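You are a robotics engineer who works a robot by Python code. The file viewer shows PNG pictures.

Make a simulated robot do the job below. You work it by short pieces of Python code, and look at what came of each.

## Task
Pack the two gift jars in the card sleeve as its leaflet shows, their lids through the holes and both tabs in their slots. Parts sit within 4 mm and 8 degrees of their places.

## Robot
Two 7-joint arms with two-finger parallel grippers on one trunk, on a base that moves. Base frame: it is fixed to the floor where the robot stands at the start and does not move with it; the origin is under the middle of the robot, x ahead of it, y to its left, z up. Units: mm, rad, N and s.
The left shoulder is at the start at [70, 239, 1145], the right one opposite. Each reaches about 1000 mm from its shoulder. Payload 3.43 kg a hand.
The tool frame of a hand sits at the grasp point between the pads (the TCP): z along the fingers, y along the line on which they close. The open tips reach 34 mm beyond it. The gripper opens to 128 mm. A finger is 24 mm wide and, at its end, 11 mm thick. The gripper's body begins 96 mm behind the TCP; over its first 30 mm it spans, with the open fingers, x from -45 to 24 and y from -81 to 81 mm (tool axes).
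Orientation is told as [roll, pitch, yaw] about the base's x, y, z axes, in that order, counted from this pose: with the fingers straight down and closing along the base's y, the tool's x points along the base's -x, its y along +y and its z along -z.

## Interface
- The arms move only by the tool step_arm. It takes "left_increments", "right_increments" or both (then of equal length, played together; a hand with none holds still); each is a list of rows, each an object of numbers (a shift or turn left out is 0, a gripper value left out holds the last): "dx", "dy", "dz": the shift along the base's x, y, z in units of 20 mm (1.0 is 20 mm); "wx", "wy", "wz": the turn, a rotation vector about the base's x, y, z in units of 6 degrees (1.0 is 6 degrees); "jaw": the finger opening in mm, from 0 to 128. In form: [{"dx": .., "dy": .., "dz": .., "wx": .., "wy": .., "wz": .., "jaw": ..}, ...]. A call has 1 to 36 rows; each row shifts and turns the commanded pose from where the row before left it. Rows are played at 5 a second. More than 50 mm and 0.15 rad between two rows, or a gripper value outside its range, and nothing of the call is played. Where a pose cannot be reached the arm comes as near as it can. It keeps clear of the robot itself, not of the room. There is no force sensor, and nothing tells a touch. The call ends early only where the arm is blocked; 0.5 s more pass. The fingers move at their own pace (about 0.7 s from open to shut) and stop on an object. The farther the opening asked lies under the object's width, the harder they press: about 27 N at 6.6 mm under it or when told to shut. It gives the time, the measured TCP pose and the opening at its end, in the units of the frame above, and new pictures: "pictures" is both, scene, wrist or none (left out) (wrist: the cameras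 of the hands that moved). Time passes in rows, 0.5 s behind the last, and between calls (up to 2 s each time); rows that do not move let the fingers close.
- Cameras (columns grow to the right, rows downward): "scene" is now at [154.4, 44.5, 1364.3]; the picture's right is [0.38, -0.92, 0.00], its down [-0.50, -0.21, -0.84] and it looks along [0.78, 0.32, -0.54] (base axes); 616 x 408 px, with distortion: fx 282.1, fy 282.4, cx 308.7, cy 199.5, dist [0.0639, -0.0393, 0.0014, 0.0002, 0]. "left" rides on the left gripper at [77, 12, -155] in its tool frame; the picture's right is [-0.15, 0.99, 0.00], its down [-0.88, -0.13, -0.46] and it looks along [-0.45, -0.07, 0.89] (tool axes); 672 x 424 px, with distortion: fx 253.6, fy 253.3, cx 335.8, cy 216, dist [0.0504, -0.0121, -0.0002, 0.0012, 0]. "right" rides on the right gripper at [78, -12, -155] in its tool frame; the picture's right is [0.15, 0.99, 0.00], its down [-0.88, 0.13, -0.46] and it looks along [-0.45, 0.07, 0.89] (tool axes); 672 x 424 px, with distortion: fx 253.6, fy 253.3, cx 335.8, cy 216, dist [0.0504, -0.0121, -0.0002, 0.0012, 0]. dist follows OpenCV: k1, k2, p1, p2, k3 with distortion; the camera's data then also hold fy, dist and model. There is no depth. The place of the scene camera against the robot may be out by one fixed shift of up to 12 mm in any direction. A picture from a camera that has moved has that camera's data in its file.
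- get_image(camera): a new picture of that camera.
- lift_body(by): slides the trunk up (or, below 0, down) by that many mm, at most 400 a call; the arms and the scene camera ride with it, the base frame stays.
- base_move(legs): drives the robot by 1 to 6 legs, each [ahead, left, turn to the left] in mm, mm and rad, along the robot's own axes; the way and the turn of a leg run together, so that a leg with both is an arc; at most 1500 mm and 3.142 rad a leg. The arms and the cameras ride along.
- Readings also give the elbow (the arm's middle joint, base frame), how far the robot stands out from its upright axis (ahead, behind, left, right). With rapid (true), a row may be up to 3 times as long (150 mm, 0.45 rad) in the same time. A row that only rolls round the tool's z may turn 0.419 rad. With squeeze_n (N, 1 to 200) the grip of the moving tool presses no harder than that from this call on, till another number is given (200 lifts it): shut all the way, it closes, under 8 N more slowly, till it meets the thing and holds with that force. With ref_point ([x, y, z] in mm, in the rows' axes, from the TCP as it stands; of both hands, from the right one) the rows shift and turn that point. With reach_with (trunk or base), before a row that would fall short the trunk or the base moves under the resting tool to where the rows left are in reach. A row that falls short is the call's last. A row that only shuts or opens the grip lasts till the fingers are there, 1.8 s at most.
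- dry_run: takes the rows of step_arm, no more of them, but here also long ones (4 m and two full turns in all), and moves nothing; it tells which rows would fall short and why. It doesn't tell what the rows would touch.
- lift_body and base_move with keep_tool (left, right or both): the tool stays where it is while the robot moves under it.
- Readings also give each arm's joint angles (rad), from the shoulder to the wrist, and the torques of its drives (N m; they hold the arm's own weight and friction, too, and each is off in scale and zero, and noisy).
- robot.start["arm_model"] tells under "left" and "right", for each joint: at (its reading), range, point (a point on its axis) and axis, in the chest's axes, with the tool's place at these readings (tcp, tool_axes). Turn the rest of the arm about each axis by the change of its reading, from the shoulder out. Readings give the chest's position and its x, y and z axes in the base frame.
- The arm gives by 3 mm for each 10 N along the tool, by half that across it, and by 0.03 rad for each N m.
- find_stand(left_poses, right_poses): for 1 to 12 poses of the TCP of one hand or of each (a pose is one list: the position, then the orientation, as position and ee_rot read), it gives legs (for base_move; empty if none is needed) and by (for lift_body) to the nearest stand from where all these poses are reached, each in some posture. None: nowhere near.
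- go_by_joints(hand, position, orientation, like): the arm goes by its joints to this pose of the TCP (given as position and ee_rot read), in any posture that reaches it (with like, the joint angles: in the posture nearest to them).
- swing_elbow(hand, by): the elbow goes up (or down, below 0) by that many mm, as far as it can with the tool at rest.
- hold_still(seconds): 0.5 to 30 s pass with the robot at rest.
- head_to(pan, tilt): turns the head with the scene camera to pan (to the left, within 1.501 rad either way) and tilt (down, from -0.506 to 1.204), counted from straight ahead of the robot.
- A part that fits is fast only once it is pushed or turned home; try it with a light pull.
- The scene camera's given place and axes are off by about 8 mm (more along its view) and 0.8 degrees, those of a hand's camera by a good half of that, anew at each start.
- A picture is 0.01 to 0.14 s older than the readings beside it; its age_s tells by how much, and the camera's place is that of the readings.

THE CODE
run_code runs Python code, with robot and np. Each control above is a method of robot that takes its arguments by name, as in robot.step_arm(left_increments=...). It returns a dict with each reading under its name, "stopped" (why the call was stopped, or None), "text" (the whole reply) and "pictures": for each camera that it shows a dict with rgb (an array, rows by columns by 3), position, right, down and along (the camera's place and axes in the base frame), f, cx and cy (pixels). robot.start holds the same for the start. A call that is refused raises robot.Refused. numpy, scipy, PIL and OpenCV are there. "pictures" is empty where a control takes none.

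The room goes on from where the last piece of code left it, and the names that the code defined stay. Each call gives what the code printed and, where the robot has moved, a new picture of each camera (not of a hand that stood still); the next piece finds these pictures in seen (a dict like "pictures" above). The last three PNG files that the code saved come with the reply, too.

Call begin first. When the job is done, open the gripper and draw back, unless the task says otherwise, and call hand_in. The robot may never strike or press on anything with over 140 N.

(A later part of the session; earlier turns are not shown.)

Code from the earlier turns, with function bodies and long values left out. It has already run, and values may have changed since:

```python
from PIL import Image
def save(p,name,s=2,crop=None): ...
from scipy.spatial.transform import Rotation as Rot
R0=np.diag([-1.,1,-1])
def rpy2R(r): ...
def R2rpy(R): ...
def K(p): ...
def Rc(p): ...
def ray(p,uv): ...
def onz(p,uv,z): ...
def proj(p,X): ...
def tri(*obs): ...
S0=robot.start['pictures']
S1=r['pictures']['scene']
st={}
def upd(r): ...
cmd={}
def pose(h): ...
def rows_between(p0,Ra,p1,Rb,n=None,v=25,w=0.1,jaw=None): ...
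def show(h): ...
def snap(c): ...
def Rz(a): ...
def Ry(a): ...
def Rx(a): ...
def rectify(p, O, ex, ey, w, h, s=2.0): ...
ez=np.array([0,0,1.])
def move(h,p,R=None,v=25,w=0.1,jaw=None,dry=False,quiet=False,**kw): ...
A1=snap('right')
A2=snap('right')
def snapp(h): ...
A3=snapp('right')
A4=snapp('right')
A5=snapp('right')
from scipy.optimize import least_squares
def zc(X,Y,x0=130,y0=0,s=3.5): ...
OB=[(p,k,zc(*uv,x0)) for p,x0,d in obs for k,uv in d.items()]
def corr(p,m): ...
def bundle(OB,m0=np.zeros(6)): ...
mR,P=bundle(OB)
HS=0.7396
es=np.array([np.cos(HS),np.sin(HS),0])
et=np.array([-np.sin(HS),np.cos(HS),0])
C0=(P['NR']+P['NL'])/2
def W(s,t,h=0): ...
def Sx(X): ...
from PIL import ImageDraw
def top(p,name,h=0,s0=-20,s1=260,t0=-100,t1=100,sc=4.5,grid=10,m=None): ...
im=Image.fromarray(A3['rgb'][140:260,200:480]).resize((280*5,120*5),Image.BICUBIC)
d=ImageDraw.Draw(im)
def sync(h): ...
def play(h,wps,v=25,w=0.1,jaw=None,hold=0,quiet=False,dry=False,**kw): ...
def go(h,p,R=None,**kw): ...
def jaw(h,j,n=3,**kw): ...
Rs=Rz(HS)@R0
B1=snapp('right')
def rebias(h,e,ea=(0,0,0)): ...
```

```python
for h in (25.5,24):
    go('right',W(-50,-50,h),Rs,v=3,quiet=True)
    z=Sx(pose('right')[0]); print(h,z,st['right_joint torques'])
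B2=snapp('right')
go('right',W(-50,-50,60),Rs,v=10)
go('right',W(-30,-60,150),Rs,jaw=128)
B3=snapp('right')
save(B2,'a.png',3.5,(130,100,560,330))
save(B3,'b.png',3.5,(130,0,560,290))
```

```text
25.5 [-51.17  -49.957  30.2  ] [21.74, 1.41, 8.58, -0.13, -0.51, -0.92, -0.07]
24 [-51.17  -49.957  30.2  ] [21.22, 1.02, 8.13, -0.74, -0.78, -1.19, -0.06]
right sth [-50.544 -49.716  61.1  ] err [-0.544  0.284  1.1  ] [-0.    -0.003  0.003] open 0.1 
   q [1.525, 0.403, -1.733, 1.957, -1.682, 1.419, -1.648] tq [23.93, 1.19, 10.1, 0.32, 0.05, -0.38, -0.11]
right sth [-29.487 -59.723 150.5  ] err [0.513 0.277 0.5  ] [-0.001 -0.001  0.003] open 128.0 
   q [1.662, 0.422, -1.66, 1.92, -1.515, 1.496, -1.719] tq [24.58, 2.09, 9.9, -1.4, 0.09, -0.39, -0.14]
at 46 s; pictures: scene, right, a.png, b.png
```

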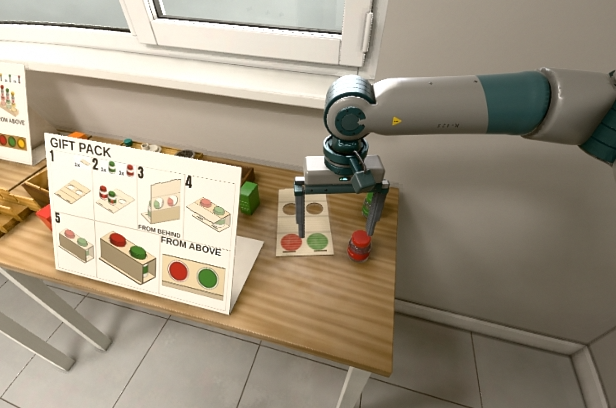

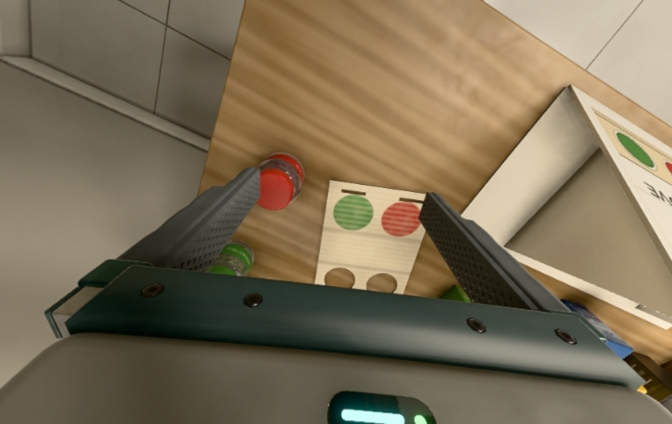

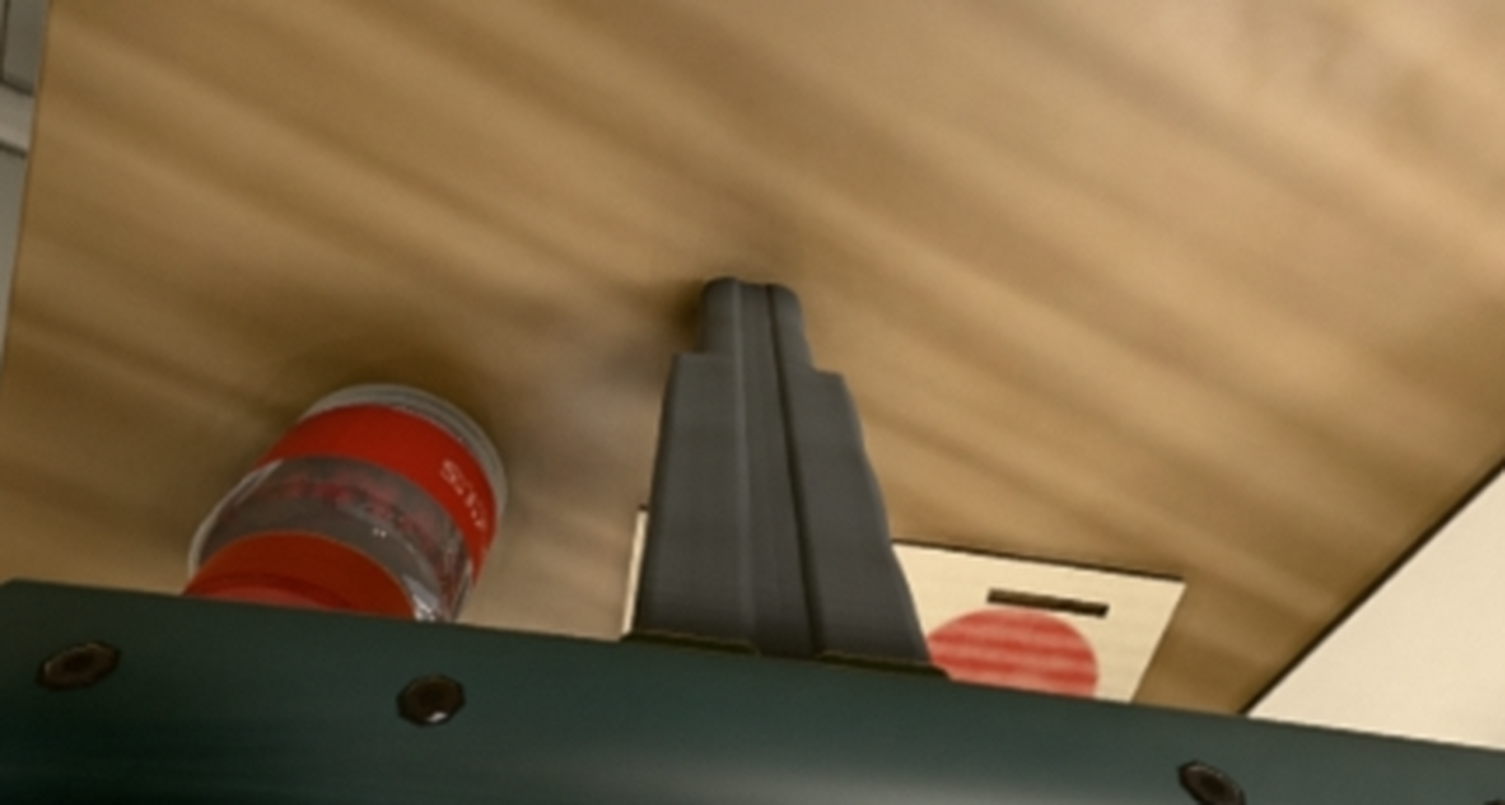

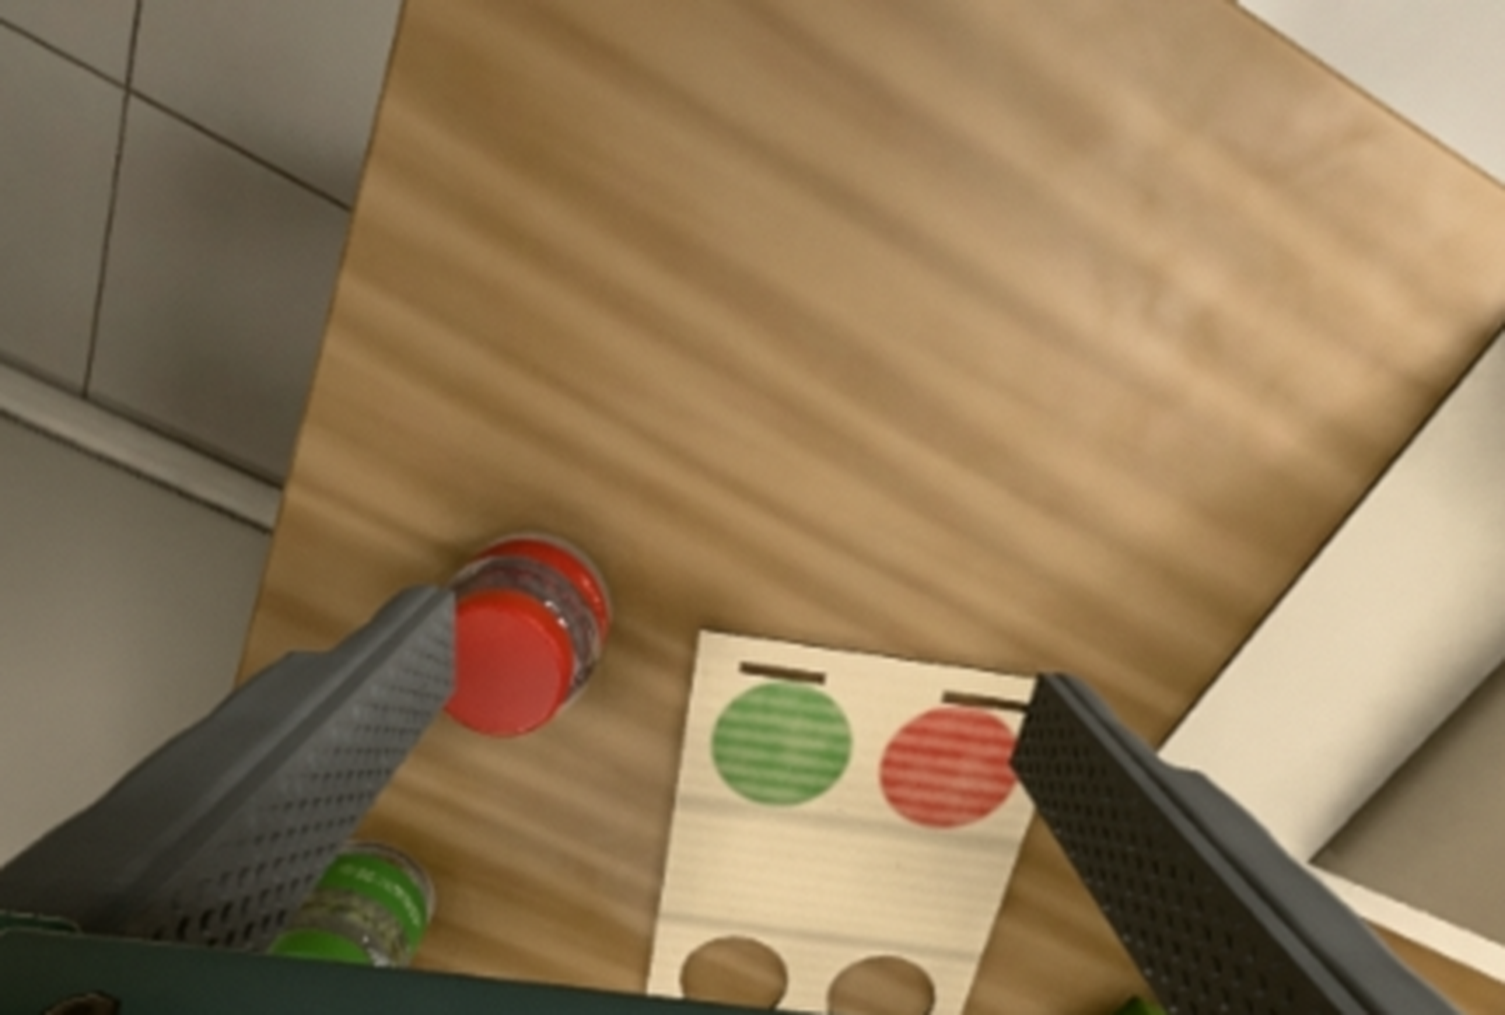

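```python
OB+=[(B3,k,zc(*uv)) for k,uv in dict(NR=(699,630),SG=(783,672)).items()]
OB+=[(B2,k,zc(*uv,130,100)) for k,uv in dict(NL=(1185,581),SR=(1048,603)).items()]
mR,P=bundle(OB)
g=tri((corr(A1,mR),zc(268,535)),(corr(A4,mR),zc(180,142)),(corr(A5,mR),zc(288,868,180)));print(Sx(g[0]),g[1])
rr=tri((corr(A3,mR),zc(323,210)),(corr(B3,mR),zc(497,672)),(corr(seen['scene'],np.zeros(6)),(361,236)));print(Sx(rr[0]),rr[1])
JR=Sx(rr[0]);JG=Sx(g[0])
go('right',W(JR[0]+40,JR[1],150),Rs); J1=snapp('right')
go('right',W(JG[0]+20,JG[1],150),Rs); J2=snapp('right')
save(J1,'a.png',3.5,(130,0,560,290));save(J2,'b.png',3.5,(130,0,560,290))
```

```text
mount [-4.022  2.688  1.381] [ 0.137 -0.423  0.377] sd [1.265 1.727 2.71 ] [0.197 0.218 0.158] rms px 0.20884178532894002
FL [716.186 596.114 771.077] [0.961 1.674 3.999]
FR [810.225 494.597 767.334] [1.623 1.117 4.24 ]
HG [722.93  465.727 764.912] [0.736 0.747 3.645]
HR [678.77  515.388 764.212] [0.729 0.968 3.715]
LF [550.792 491.375 765.077] [0.981 0.979 3.589]
NL [537.913 437.233 766.358] [0.748 0.828 3.168]
NR [630.881 333.688 765.344] [0.669 0.685 3.28 ]
SG [618.096 365.003 765.028] [0.67  0.662 3.286]
SR [568.04  421.46  766.772] [0.696 0.734 3.136]
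[ 133.859 -192.026   59.407] [1.34  1.409 0.268]
[  -2.987 -124.313   75.851] [1.516 2.819 2.814]
right sth [  37.402 -124.54   148.7  ] err [ 0.389 -0.227 -1.3  ] [-0.002 -0.001  0.003] open 128.0 
   q [1.646, 0.508, -1.656, 1.738, -1.515, 1.513, -1.986] tq [25.94, 2.2, 9.76, 0.01, -0.15, -0.34, -0.07]
right sth [ 154.255 -190.677  152.8  ] err [0.396 1.349 2.8  ] [-0.001  0.     0.004] open 128.0 
   q [1.625, 0.452, -1.639, 1.271, -1.511, 1.543, -2.396] tq [28.91, 2.02, 9.28, -0.51, -0.04, -0.48, 0.0]
at 49 s; pictures: scene, right, a.png, b.png
```

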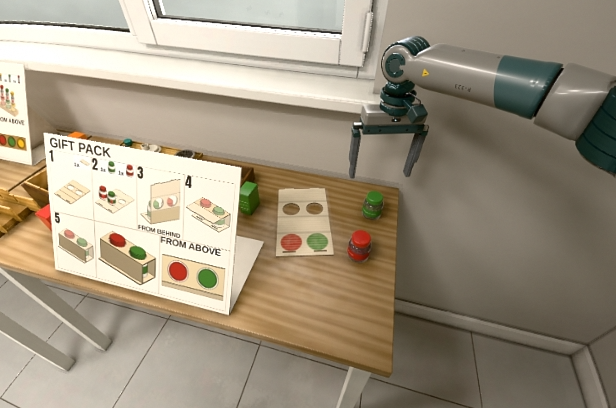

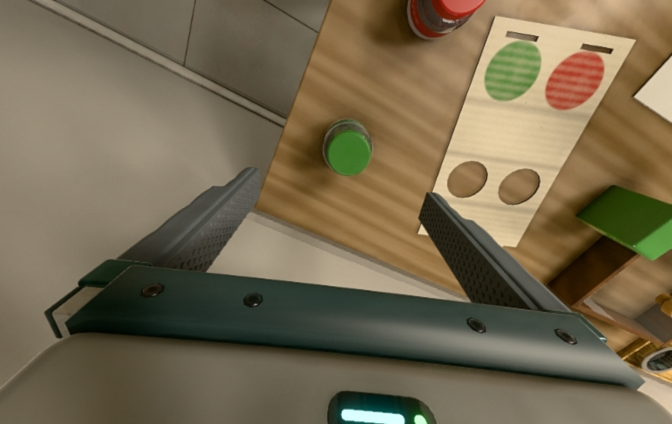

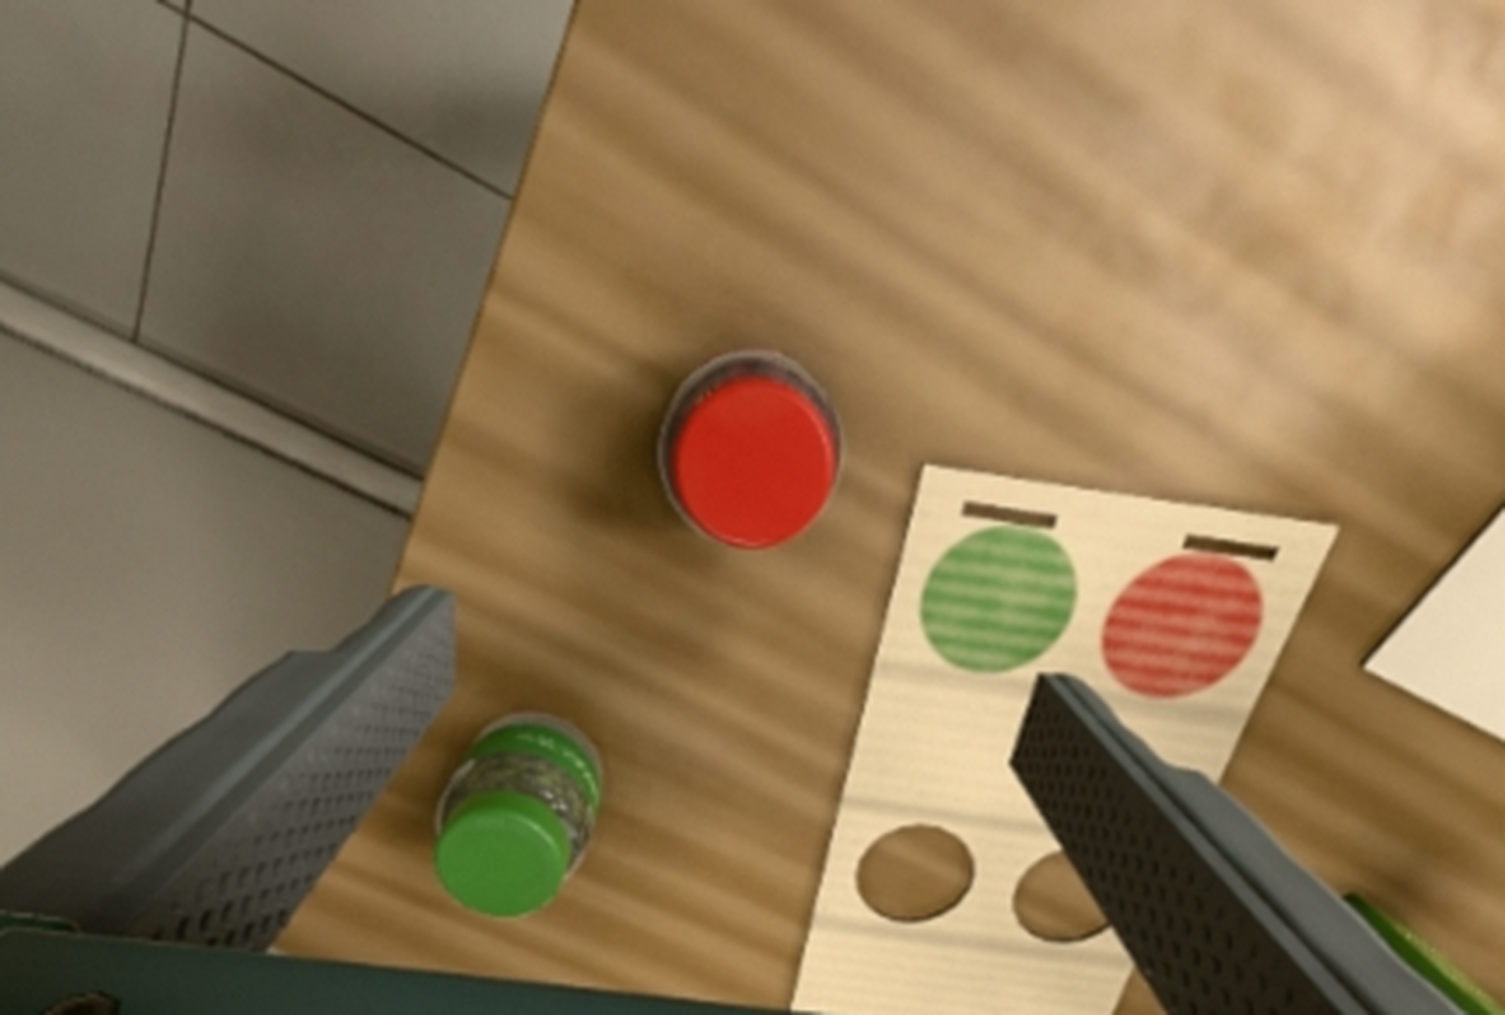

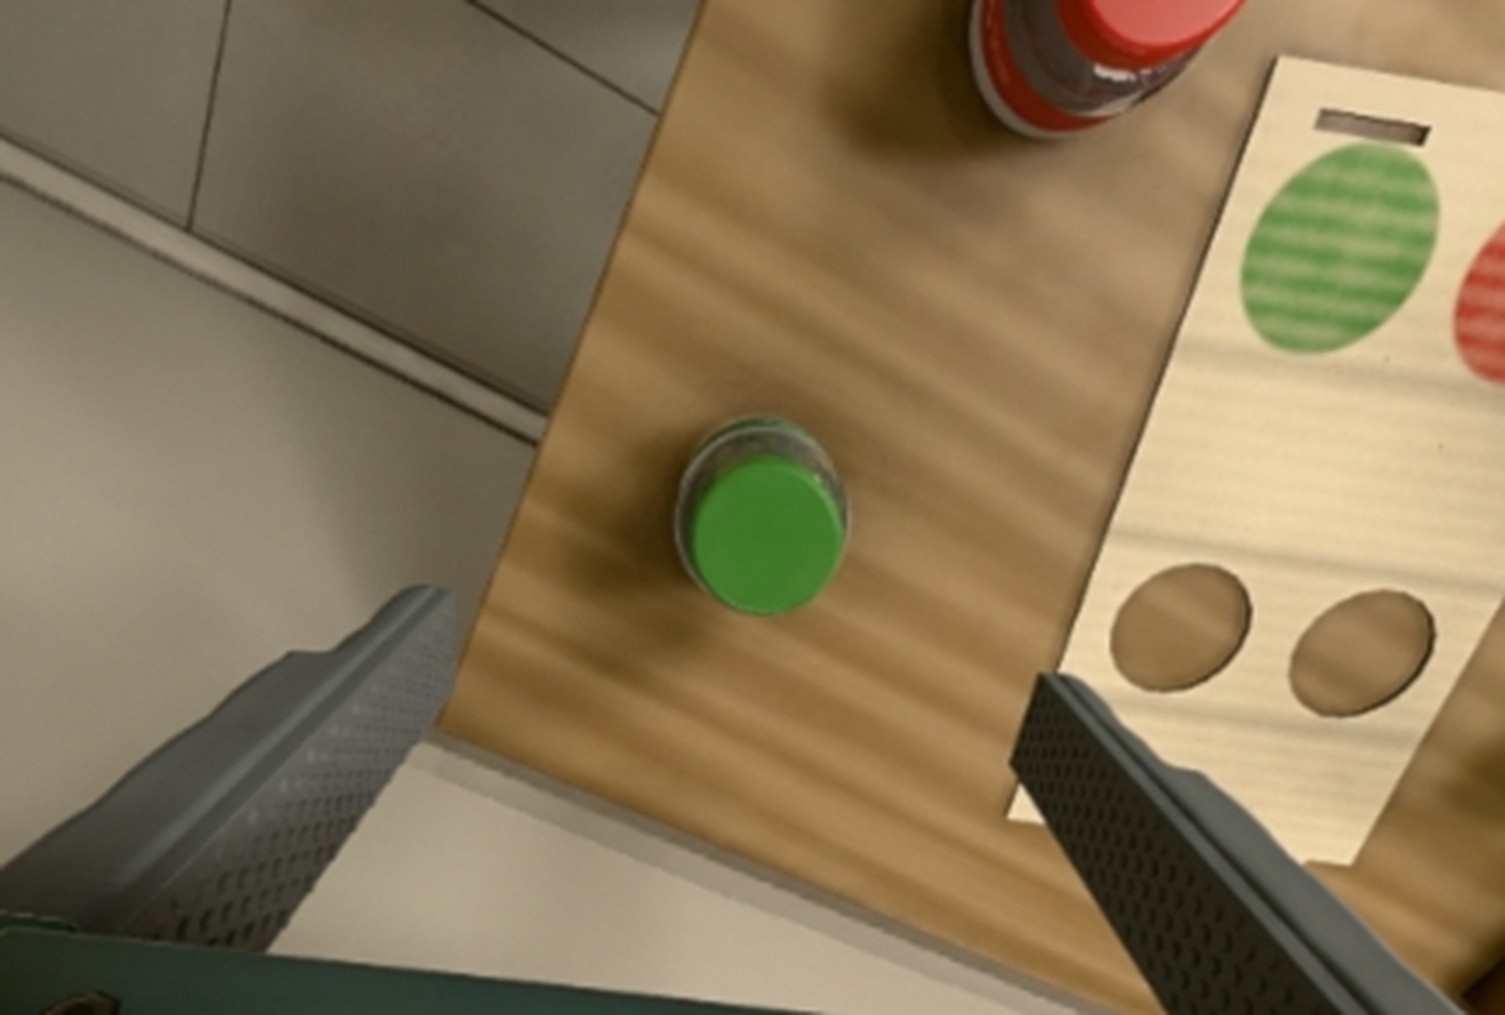

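```python
AM=robot.start['arm_model']
def chest(): return np.array(st['chest position']),np.array(st['chest axes']).T
def fk(h,q,ch=None,pts=False):
    m=AM[h]; R=np.eye(3); p=np.zeros(3); J=[]
    for a,pt,q0,qi in zip(m['axis'],m['point'],m['at'],q):
        a=np.array(a);pt=np.array(pt); J.append((R@pt+p,R@a))
        Ri=Rot.from_rotvec(a/np.linalg.norm(a)*(qi-q0)).as_matrix()
        p=p+R@(pt-Ri@pt); R=R@Ri
    cp,cR=ch or chest()
    P_=cp+cR@(R@np.array(m['tcp'])+p); R_=cR@R@np.array(m['tool_axes']).T
    if pts: return P_,R_,[(cp+cR@a,cR@b) for a,b in J]
    return P_,R_
print(fk('right',st['right_joint angles'])[0],pose('right')[0]); print(fk('left',st['left_joint angles'])[0],pose('left')[0])
def ik(h,p,R,q0,ch=None,it=60):
    q=np.array(q0,float); rg=np.array(AM[h]['range'])
    for _ in range(it):
        P_,R_,J=fk(h,q,ch,True)
        e=np.r_[(p-P_)/300,Rot.from_matrix(R@R_.T).as_rotvec()]
        if np.linalg.norm(e)<1e-4: break
        Jm=np.array([np.r_[np.cross(a,P_-c)/300,a] for c,a in J]).T
        dq=Jm.T@np.linalg.solve(Jm@Jm.T+1e-3*np.eye(6),e)
        dq*=min(1,0.3/np.abs(dq).max()); q=np.clip(q+dq,rg[:,0]+.02,rg[:,1]-.02)
    return q,np.linalg.norm(e)
def Rax(z,x):
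    z=np.array(z,float);z/=np.linalg.norm(z);x=np.array(x,float);x-=z*(x@z);x/=np.linalg.norm(x); return np.array([x,np.cross(z,x),z]).T
def track(h,wps,q=None,ch=None):
    q=np.array(st[h+'_joint angles']) if q is None else q; p0,Ra=fk(h,q,ch)
    for p,R in wps:
        rv=Rot.from_matrix(R@Ra.T).as_rotvec()
        for f in np.linspace(0,1,9)[1:]:
            q,e=ik(h,p0+(p-p0)*f,Rot.from_rotvec(rv*f).as_matrix()@Ra,q,ch)
        p0,Ra=p,R; J=fk(h,q,ch,True)[2]
        print(q,'err %.3f'%e,'elbow',Sx(J[3][0]).round(),'wrist',Sx(J[5][0]).round())
    return q
track('right',[(W(60,-200,150),Rs),(W(60,-200,150),Rax(et,-es)),(W(12,-104,40),Rax(et,-es)),(W(12,-104,40),Rax(et,ez))]);
print(Sx(st['chest position']),Sx(fk('right',st['right_joint angles'],pts=True)[2][1][0]),Sx(fk('left',st['left_joint angles'],pts=True)[2][1][0]))
sc=seen['scene']
print('sill',Sx(tri((S0['scene'],(295,141)),(S1,(442,137)),(sc,(382,96)))[0]),tri((S0['scene'],(295,141)),(S1,(442,137)),(sc,(382,96))))
print('leaf TR',Sx(tri((S0['scene'],(185,202)),(S1,(324,178)),(sc,(241,168)),(S0['left'],(326,288)))[0]))
for uv in [(391,374),(398,189),(0,266),(231,314),(263,241)]: print(Sx(onz(sc,uv,761)))
for uv in [(257,209),(299,57),(286,126)]: print(Sx(onz(corr(J2,mR),uv,761)))
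JRt=tri((corr(A3,mR),zc(323,210)),(corr(B3,mR),zc(497,672)),(corr(J1,mR),zc(755,464)));print(Sx(JRt[0]),JRt[1])
JGt=tri((corr(A1,mR),zc(268,535)),(corr(J2,mR),zc(768,542)),(corr(J1,mR),zc(499,862)),(corr(A5,mR),zc(288,868,180)));print(Sx(JGt[0]),JGt[1])
```

```text
[826.444 342.841 919.289] [827.1 347.4 917.8]
[   8.951  667.921 1133.718] [   9.4  671.  1130.7]
[ 1.634  0.62  -1.646  1.671 -1.524  1.528 -2.16 ] err 0.000 elbow [-154. -462.  399.] wrist [  60. -200.  386.]
[ 0.683  0.629 -0.511  1.312 -0.802  1.402 -2.982] err 0.000 elbow [-275. -470.  120.] wrist [  60. -436.  150.]
[ 0.407  0.339 -0.245  1.397 -1.18   1.467 -2.982] err 0.002 elbow [-325. -362.   17.] wrist [  12. -340.   40.]
[ 0.454  0.459 -0.45   1.398 -1.008  1.324 -1.488] err 0.000 elbow [-320. -405.   40.] wrist [  12. -340.   40.]
[-555.782   30.05   377.9  ] [-505.504 -215.618  378.128] [-473.874  262.251  378.496]
sill [ 363.468 -238.301  240.054] (array([1013.752,  453.226, 1005.054]), array([2.47 , 1.978, 2.665]))
leaf TR [  0.303 114.961 275.133]
[-252.147 -138.833   -4.   ]
[ 244.522 -303.16    -4.   ]
[ 32.207 725.495  -4.   ]
[-123.894  163.444   -4.   ]
[ 64.245 107.832  -4.   ]
[ 241.455 -293.52    -4.   ]
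[  60.212 -250.418   -4.   ]
[ 129.082 -260.417   -4.   ]
[  -1.81  -126.39    66.159] [0.578 1.096 0.644]
[ 133.081 -188.77    64.411] [1.691 2.31  0.647 0.609]
at 49 s; pictures: none, as the robot has not moved
```

```python
from scipy.ndimage import map_coordinates,gaussian_filter1d
def sample(q,X):
    sh=X.shape[:-1]; uv=proj(q,X.reshape(-1,3))
    return np.stack([map_coordinates(q['rgb'][...,c].astype(float),[uv[:,1],uv[:,0]],order=1) for c in range(3)],-1).reshape(sh+(3,))
def colscore(c,col):
    s=c.sum(-1)+30
    return (c[...,0]-c[...,1])/s if col=='r' else (c[...,1]-c[...,0])/s
def fitcirc(q,c,r,score,half=None,rng=5,fixr=False,sign=-1):
    c=np.array(c,float)
    for it in range(3):
        nad=Sx(q['position'])[:2]; a0=np.arctan2(*(c[:2]-nad)[::-1])
        an=np.linspace(0,2*np.pi,72,endpoint=False) if half is None else a0+np.linspace(-half,half,50)
        rr=np.arange(r-rng,r+rng,0.1)
        X=W(*c)+rr[None,:,None]*(np.cos(an)[:,None,None]*es+np.sin(an)[:,None,None]*et)
        g=gaussian_filter1d(score(sample(q,X)),4,axis=1,order=1)*sign
        k=g.argmax(1); wt=g.max(1); ok=wt>0.35*np.median(wt)
        pts=c[:2]+rr[k][:,None]*np.c_[np.cos(an),np.sin(an)]; pts=pts[ok]
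        s=least_squares(lambda x:np.linalg.norm(pts-x[:2],axis=1)-(r if fixr else x[2]),[c[0],c[1],r],loss='cauchy',f_scale=0.3)
        c[:2]=s.x[:2]; r=r if fixr else s.x[2]
    return c,r,np.median(np.abs(s.fun))
def lid(p,c,col,m=None,r=21,**k):
    return fitcirc(corr(p,mR if m is None else m),c,r,lambda x:colscore(x,col),half=1.45,**k)
for h in (64,67,70):
    for p in (A3,J1): print('red',lid(p,(-2,-126,h),'r'))
    for p in (A1,A4,J1,J2): print('green',lid(p,(133,-189,h),'g'))
for p in (A1,A3,A4,J1):
    print('dot g',fitcirc(corr(p,mR),(41,-33,-1),26.5,lambda x:x[...,0],sign=1),'dot r',fitcirc(corr(p,mR),(41,33,-1),26.5,lambda x:x[...,1],sign=1))
go('right',W(-2,-126.4,150),Rs,jaw=80)
go('right',W(-2,-126.4,115),Rs); J3=snapp('right'); print(lid(J3,(-2,-126,66),'r'))
```

```text
red (array([  -0.464, -127.153,   64.   ]), np.float64(20.88202953114137), np.float64(0.07751524876799287))
red (array([  -0.967, -127.634,   64.   ]), np.float64(21.292475642309235), np.float64(0.19912144263035003))
green (array([ 133.679, -189.553,   64.   ]), np.float64(20.330528382515887), np.float64(0.2018349934671715))
green (array([ 133.921, -189.401,   64.   ]), np.float64(20.729854604568754), np.float64(0.007213653412282639))
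green (array([ 133.735, -189.577,   64.   ]), np.float64(20.9056482353968), np.float64(0.18349334413467489))
green (array([ 135.167, -189.018,   64.   ]), np.float64(20.68136511424398), np.float64(0.0938779880415943))
red (array([  -0.406, -126.046,   67.   ]), np.float64(20.5990403834177), np.float64(0.09185701769842503))
red (array([  -1.423, -127.769,   67.   ]), np.float64(21.047500738931838), np.float64(0.20005644192900363))
green (array([ 132.786, -188.133,   67.   ]), np.float64(20.101308489138066), np.float64(0.20741706459600273))
green (array([ 133.111, -188.141,   67.   ]), np.float64(20.46152960032928), np.float64(0.051679325384297314))
green (array([ 131.62 , -188.967,   67.   ]), np.float64(20.647993302200014), np.float64(0.17190991563651714))
green (array([ 134.505, -189.244,   67.   ]), np.float64(20.416609736340185), np.float64(0.09543069909013902))
red (array([  -0.368, -124.898,   70.   ]), np.float64(20.32410730503813), np.float64(0.10301017139509838))
red (array([  -1.867, -127.925,   70.   ]), np.float64(20.784097498334067), np.float64(0.20457683284800865))
green (array([ 131.882, -186.671,   70.   ]), np.float64(19.909747711767146), np.float64(0.20532519707262686))
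green (array([ 132.295, -186.86 ,   70.   ]), np.float64(20.206259718431596), np.float64(0.016458487856610304))
green (array([ 129.572, -188.364,   70.   ]), np.float64(20.356792015274213), np.float64(0.14591725617697904))
green (array([ 133.838, -189.479,   70.   ]), np.float64(20.155624111358843), np.float64(0.09536392085853151))
dot g (array([ 41.602, -32.056,  -1.   ]), np.float64(26.691864605762728), np.float64(0.10649663165091638)) dot r (array([42.126, 33.926, -1.   ]), np.float64(26.684987024441487), np.float64(0.15025047468635222))
dot g (array([ 41.683, -32.428,  -1.   ]), np.float64(26.829304662551888), np.float64(0.18427773840592643)) dot r (array([42.308, 33.804, -1.   ]), np.float64(26.83525310956811), np.float64(0.11101080152045562))
dot g (array([ 41.539, -32.548,  -1.   ]), np.float64(26.80235798656104), np.float64(0.18020930689967507)) dot r (array([41.885, 33.507, -1.   ]), np.float64(26.78675413971591), np.float64(0.20735194937656054))
dot g (array([ 42.254, -31.161,  -1.   ]), np.float64(26.942426393781798), np.float64(0.19691615827590425)) dot r (array([42.737, 35.4  , -1.   ]), np.float64(26.935757600422708), np.float64(0.19781173790764406))
right sth [  -1.859 -126.623  153.9  ] err [ 0.141 -0.223  3.9  ] [-0.004 -0.001  0.006] open 80.0 
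   q [1.667, 0.552, -1.67, 1.881, -1.511, 1.501, -1.888] tq [24.07, 1.83, 9.85, -1.24, 0.07, -0.42, -0.13]
right sth [  -0.504 -125.286  118.9  ] err [1.496 1.114 3.9  ] [-0.006  0.     0.005] open 80.0 
   q [1.614, 0.546, -1.693, 1.874, -1.566, 1.468, -1.888] tq [23.59, 1.78, 9.67, -0.17, -0.07, -0.54, 0.02]
(array([  -0.632, -126.985,   66.   ]), np.float64(20.44526746371798), np.float64(0.2117531765970977))
at 52 s; pictures: scene, right
```

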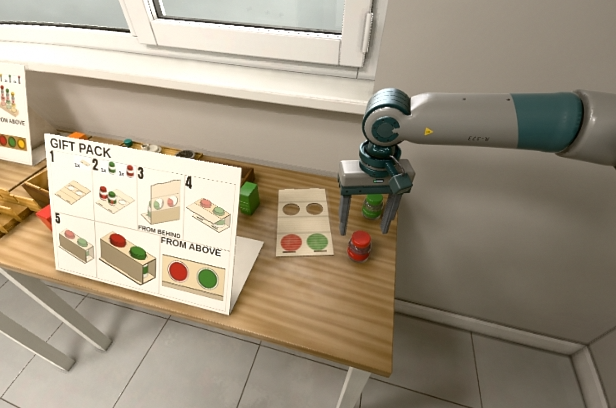

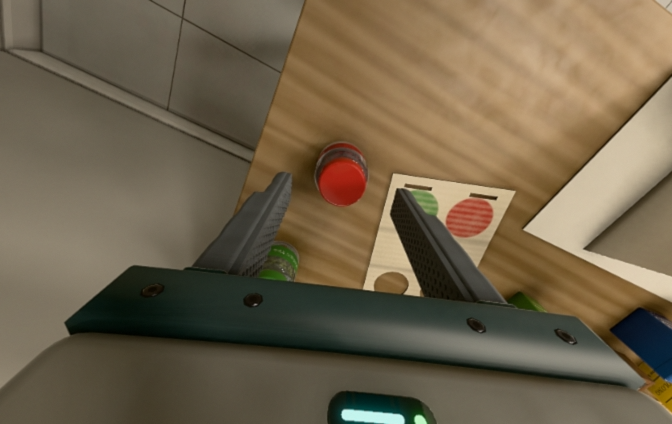

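```python
def settle(h,n=2,tol=1.0,atol=0.005):
    for i in range(n):
        p,R=cmd[h]; p1,R1=pose(h); e=p1-p; ea=Rot.from_matrix(R1@R.T).as_rotvec()
        if np.abs(e).max()<tol and np.abs(ea).max()<atol: break
        k=0.85
        cmd[h]=(p+k*e,Rot.from_rotvec(k*ea).as_matrix()@R); go(h,p,R,quiet=True)
    p,R=cmd[h]; p1,R1=pose(h); e=p1-p
    print(h,'at',Sx(p1),'err',np.array([e@es,e@et,e[2]]),Rot.from_matrix(R1@R.T).as_rotvec())
go('right',W(-0.7,-127,105),Rs,quiet=True); settle('right')
go('right',W(-0.7,-127,50),Rs,v=10); settle('right')
J4=snapp('right')
jaw('right',0,n=7,squeeze_n=18); show('right')
J5=snapp('right'); print(Sx(pose('right')[0]))
save(J4,'a.png',5,(220,130,470,310));save(J5,'b.png',5,(220,130,470,310))
```

```text
right at [  -2.909 -126.883  104.9  ] err [-2.209  0.117 -0.1  ] [ 0.005 -0.002  0.005]
right sth [  -2.865 -124.757   50.3  ] err [-2.165  2.243  0.3  ] [ 0.004 -0.001  0.005] open 80.0 
   q [1.51, 0.539, -1.738, 1.857, -1.684, 1.391, -1.881] tq [23.87, 2.35, 9.14, 0.59, -0.14, -0.53, 0.02]
right at [   0.912 -126.849   49.9  ] err [ 1.612  0.151 -0.1  ] [ 0.001 -0.001 -0.002]
opening 50.9
right [671.8 291.  815.4] [-0.003  0.002  0.737] open 50.9 q [1.51, 0.536, -1.737, 1.841, -1.677, 1.396, -1.887] tq [24.22, 2.26, 9.94, 0.58, 0.06, -0.35, -0.03] elb [773.3, -27.4, 1113.4]
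[   1.516 -127.671   50.4  ]
at 60 s; pictures: scene, right, a.png, b.png
```

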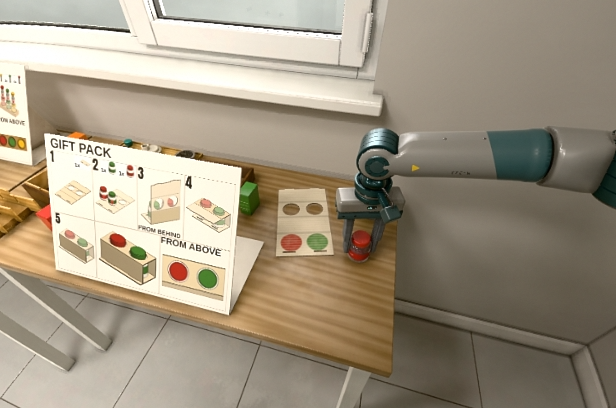

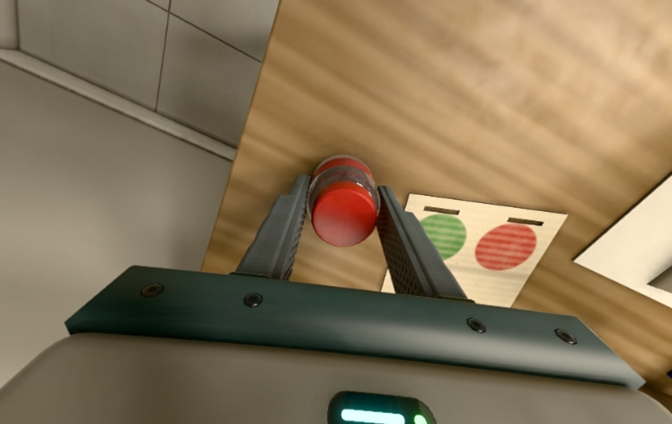

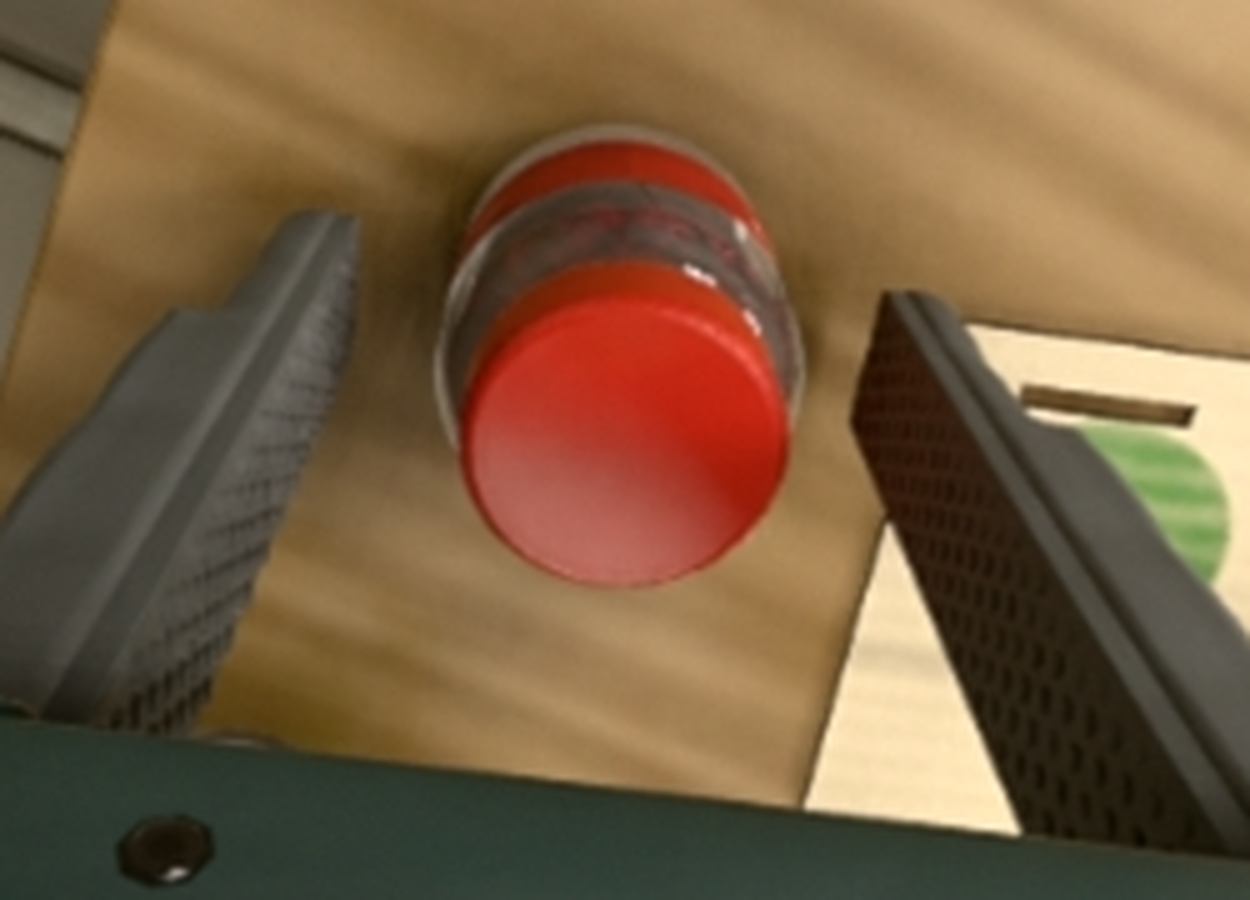

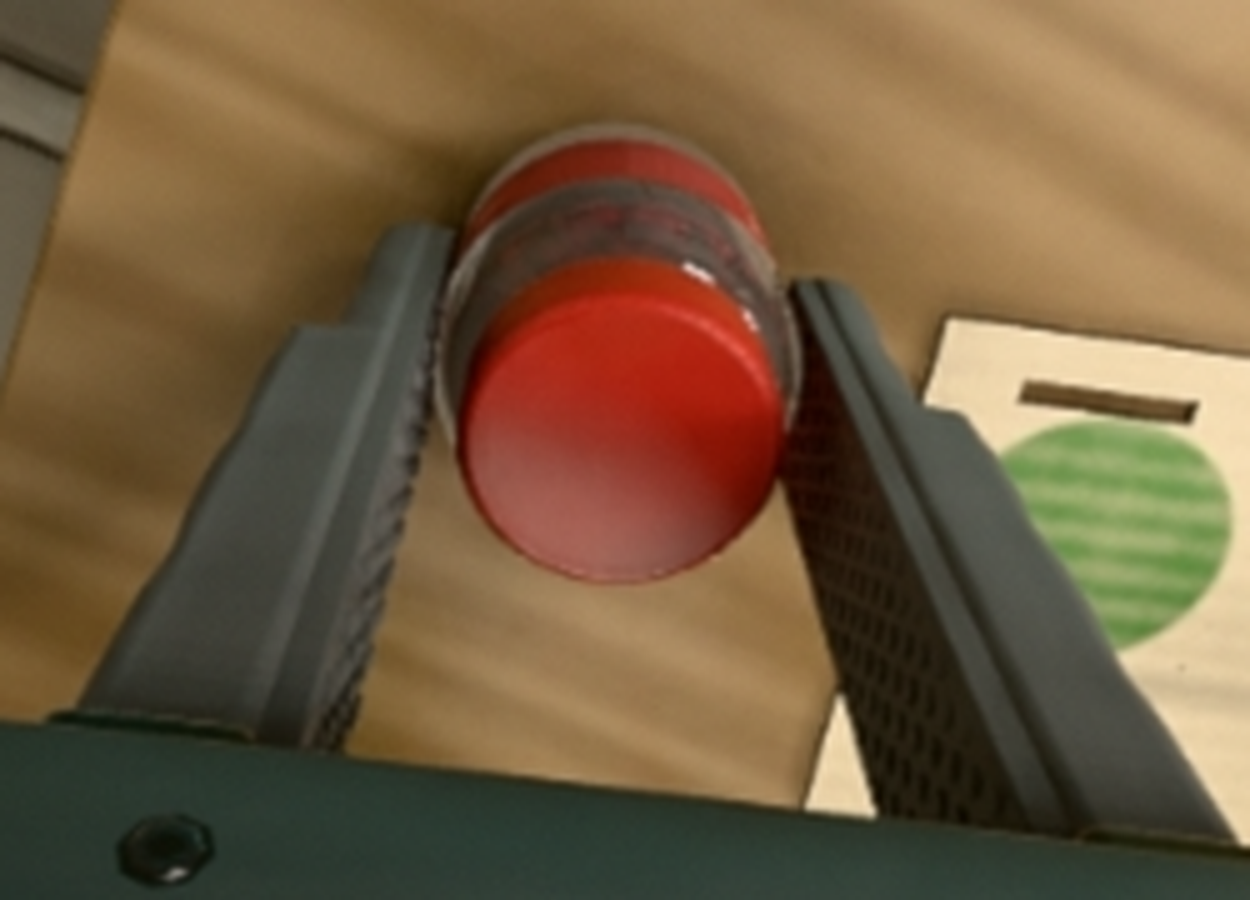

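```python
l5=lid(J5,(0,-127,65),'r',r=20.5); print(l5, Sx(J5['tcp']))
go('right',W(-0.7,-127,85),Rs,v=10)
go('right',W(42.2+1.5,33.8,85),Rs,v=20)
go('right',W(42.2+1.5,33.8,60),Rs,v=8)
J6=snapp('right'); hz=Sx(J6['tcp'])[2]
print(lid(J6,(42,34,65+hz-50.2),'r',r=20.5))
print('dot g',fitcirc(corr(J6,mR),(41.7,-32.3,-1),26.7,lambda x:x[...,0],sign=1,half=1.2,fixr=True,rng=3))
top(J6,'a.png',h=-1,m=mR,s0=-20,s1=130,t0=-90,t1=90,sc=6)
```

```text
(array([   2.795, -128.614,   65.   ]), np.float64(20.19440569817158), np.float64(0.0821830474253833)) [   1.516 -127.671   50.4  ]
right sth [  -0.937 -126.651   85.5  ] err [-0.237  0.349  0.5  ] [-0.004 -0.001 -0.003] open 50.9 
   q [1.557, 0.543, -1.705, 1.864, -1.625, 1.44, -1.88] tq [25.25, 2.69, 10.68, 0.41, 0.03, -0.39, -0.1]
right sth [42.814 32.284 85.2  ] err [-0.886 -1.516  0.2  ] [ 0.003 -0.002 -0.004] open 50.9 
   q [1.536, 0.168, -1.674, 1.527, -1.606, 1.457, -1.843] tq [26.28, 1.63, 10.34, -0.12, -0.11, -0.52, -0.05]
right sth [45.296 32.186 60.2  ] err [ 1.596 -1.614  0.2  ] [ 0.003 -0.002 -0.004] open 50.9 
   q [1.503, 0.164, -1.693, 1.511, -1.635, 1.429, -1.85] tq [26.64, 1.57, 10.3, 0.67, -0.09, -0.57, -0.02]
(array([43.774, 29.489, 75.   ]), np.float64(20.19148267749032), np.float64(0.09370286228317859))
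dot g (array([ 40.434, -33.424,  -1.   ]), 26.7, np.float64(0.09870240344897496))
at 65 s; pictures: scene, right, a.png
```

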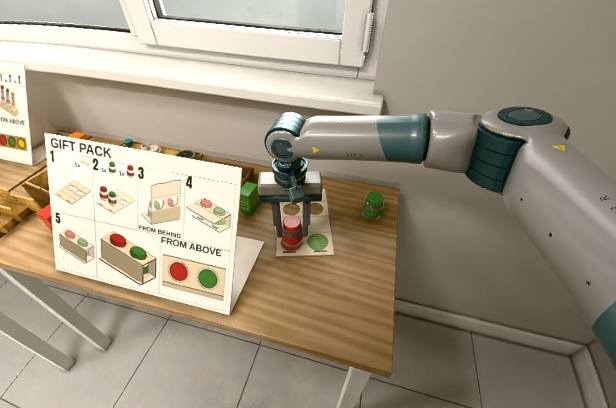

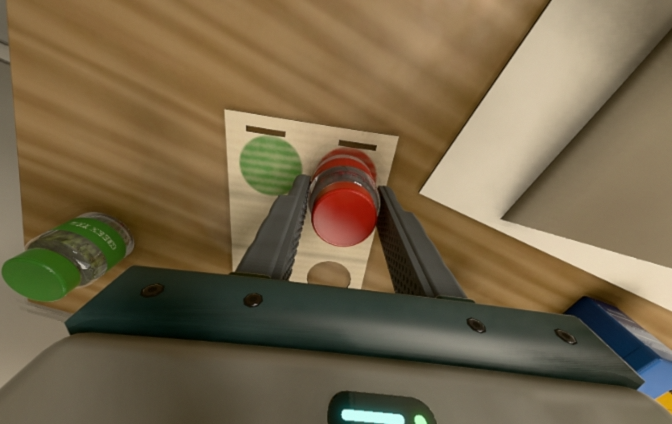

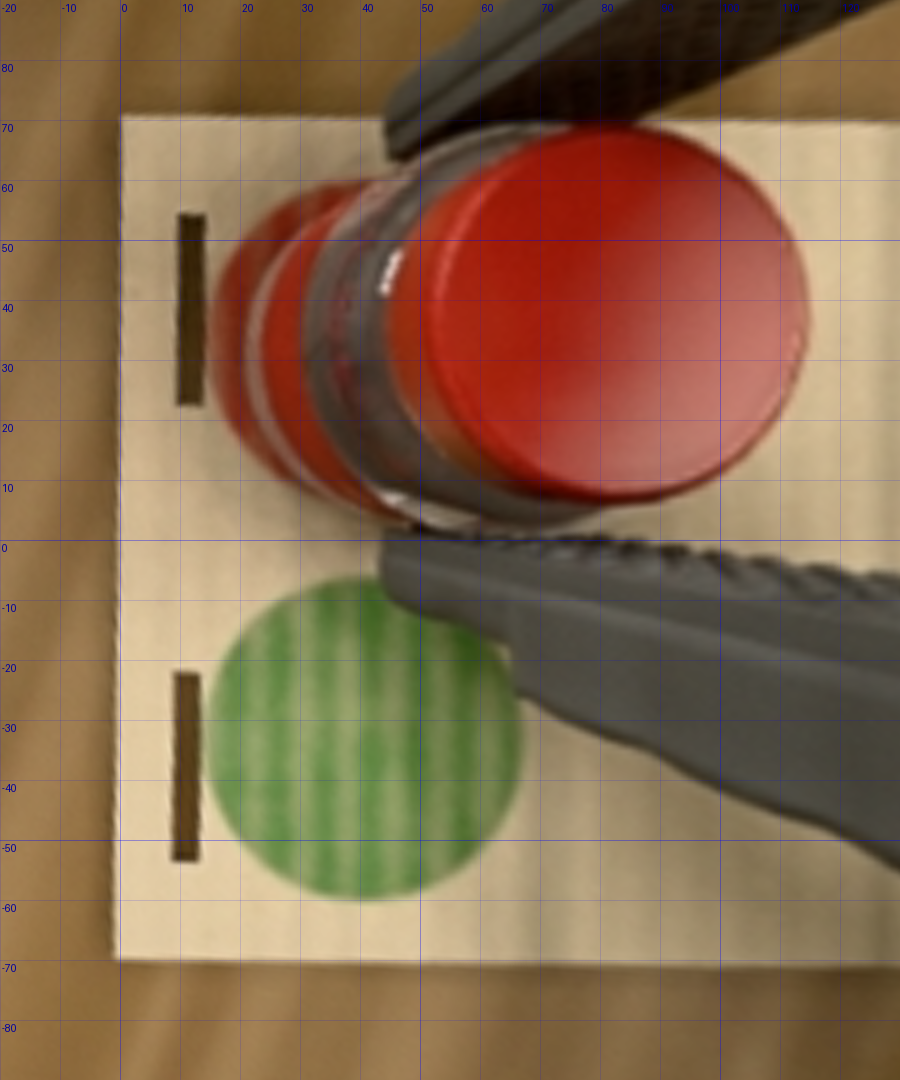

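```python
for p in (A3,A4,A5,B1,B2,B3,J1,J2,J3,J4,J5,J6):
    print(p['R'].T@(p['position']-p['tcp']), Rot.from_matrix(p['R'].T@Rc(p)).as_rotvec())
```

```text
[  78.43   -12.723 -156.769] [-0.393 -0.337  1.394]
[  78.151  -12.454 -156.394] [-0.387 -0.336  1.393]
[  76.928  -12.236 -157.918] [-0.39  -0.339  1.395]
[  78.408  -12.185 -156.848] [-0.389 -0.338  1.393]
[  76.94   -11.786 -155.977] [-0.391 -0.337  1.396]
[  78.726   -9.739 -156.081] [-0.389 -0.335  1.395]
[  77.891  -11.47  -158.1  ] [-0.389 -0.335  1.394]
[  77.51   -13.762 -154.309] [-0.39  -0.334  1.394]
[  77.584  -12.087 -156.344] [-0.39  -0.336  1.395]
[  78.668  -10.896 -156.458] [-0.392 -0.338  1.396]
[  76.647  -11.815 -157.212] [-0.39  -0.338  1.395]
[  78.566  -13.663 -156.35 ] [-0.392 -0.336  1.395]
at 65 s; pictures: none, as the robot has not moved
```

```python
go('right',W(43.7-2.8,33.8+3.2,55),Rs,v=4)
J7=snapp('right')
print(lid(J7,(42,34,65+5),'r',r=20.5))
print('dot g',fitcirc(corr(J7,mR),(41.7,-32.3,-1),26.7,lambda x:x[...,0],sign=1,half=1.2,fixr=True,rng=3))
top(J7,'a.png',h=-1,m=mR,s0=-20,s1=130,t0=-90,t1=90,sc=6)
```

```text
right sth [42.312 37.075 53.9  ] err [ 1.412  0.075 -1.1  ] [ 0.003 -0.002 -0.004] open 50.9 
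   q [1.496, 0.155, -1.698, 1.511, -1.644, 1.424, -1.84] tq [27.01, 1.14, 10.17, 0.36, -0.08, -0.53, 0.04]
(array([40.909, 34.432, 70.   ]), np.float64(20.353914175069484), np.float64(0.10119075101551367))
dot g (array([ 41.107, -33.2  ,  -1.   ]), 26.7, np.float64(0.09955001221537785))
at 66 s; pictures: scene, right, a.png
```

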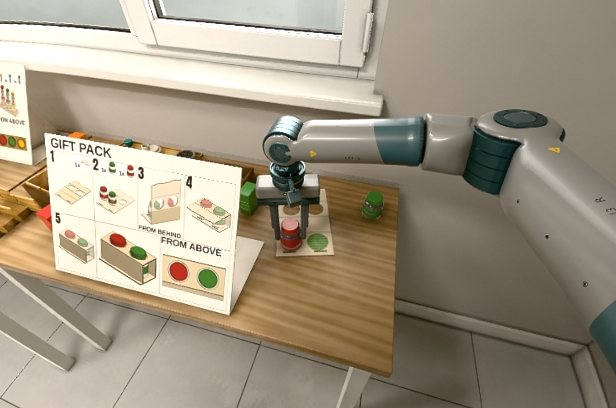

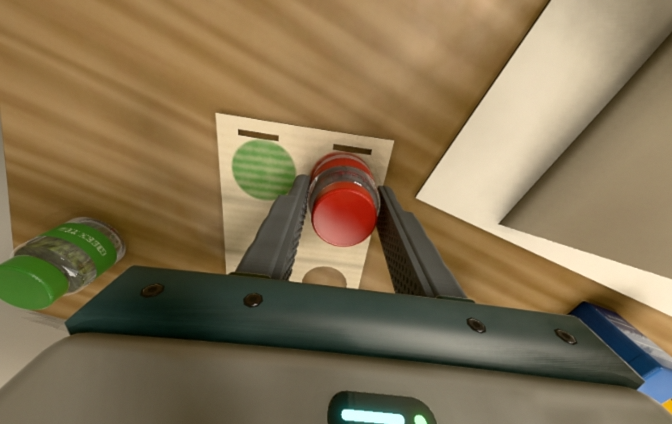

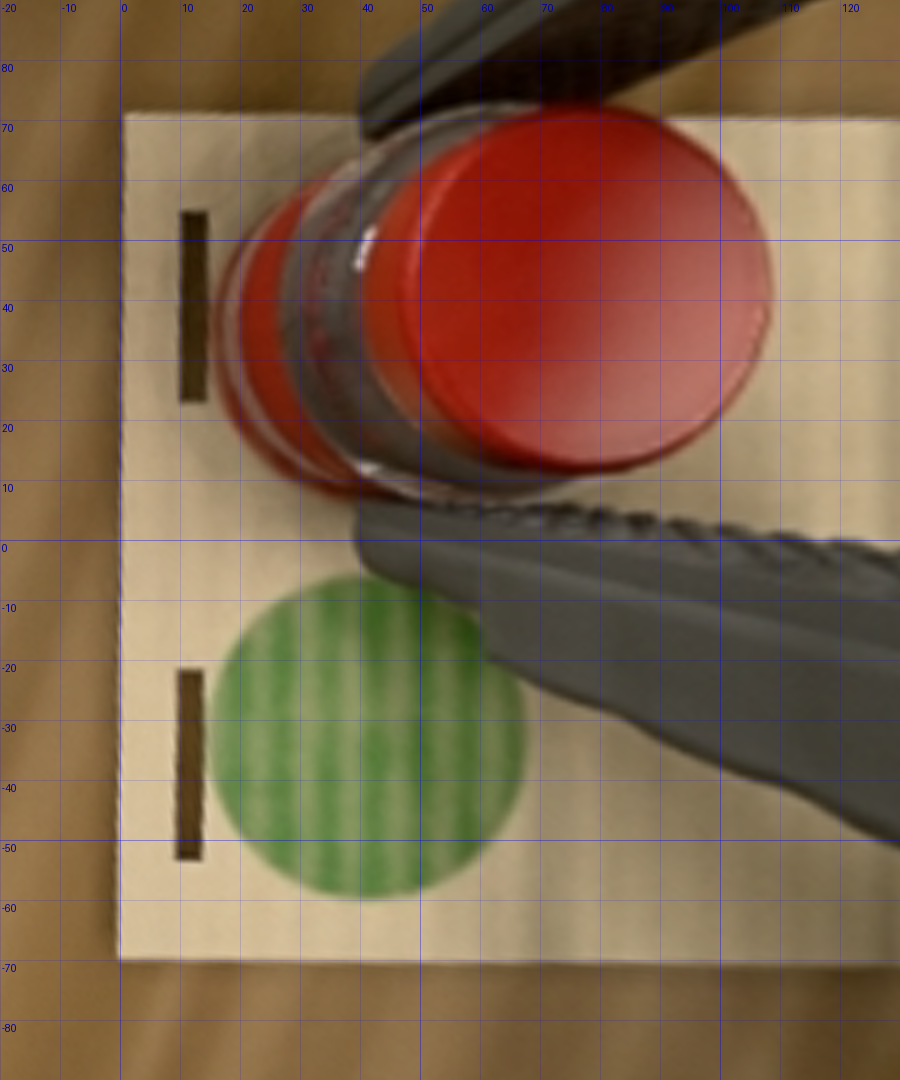

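```python
go('right',W(41.3,35.7,54),Rs,v=3,quiet=True)
go('right',W(41.3,35.7,50.5),Rs,v=2)
jaw('right',56,n=3); jaw('right',70,n=3)
go('right',W(41.3,35.7,130),Rs,v=12)
go('right',W(100,15,130),Rs,jaw=100)
J8=snapp('right')
print(lid(J8,(42,34,67),'r',r=20.5))
print('dot g',fitcirc(corr(J8,mR),(41.7,-32.3,-1),26.7,lambda x:x[...,0],sign=1,fixr=True,rng=3))
top(J8,'a.png',h=-1,m=mR,s0=-20,s1=260,t0=-90,t1=90,sc=5)
```

```text
right sth [42.161 35.723 53.5  ] err [0.861 0.023 3.   ] [ 0.001 -0.003 -0.004] open 50.9 
   q [1.492, 0.157, -1.698, 1.508, -1.644, 1.422, -1.845] tq [24.01, 1.23, 8.12, 0.29, -0.02, -0.31, -0.1]
opening 56.0
opening 70.0
right sth [ 42.148  36.005 129.4  ] err [ 0.848  0.305 -0.6  ] [-0.001 -0.001 -0.002] open 70.0 
   q [1.616, 0.164, -1.653, 1.534, -1.527, 1.497, -1.838] tq [27.15, 2.62, 10.27, -0.54, 0.05, -0.35, 0.0]
right sth [101.964  14.326 129.8  ] err [ 1.964 -0.674 -0.2  ] [-0.003  0.002 -0.001] open 100.0 
   q [1.599, 0.143, -1.653, 1.316, -1.525, 1.503, -2.035] tq [28.79, 2.46, 9.5, 0.09, -0.12, -0.42, -0.01]
(array([40.736, 33.537, 67.   ]), np.float64(20.939731032236462), np.float64(0.09937977373943596))
dot g (array([ 40.006, -32.35 ,  -1.   ]), 26.7, np.float64(0.19901655431889154))
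at 72 s; pictures: scene, right, a.png
```

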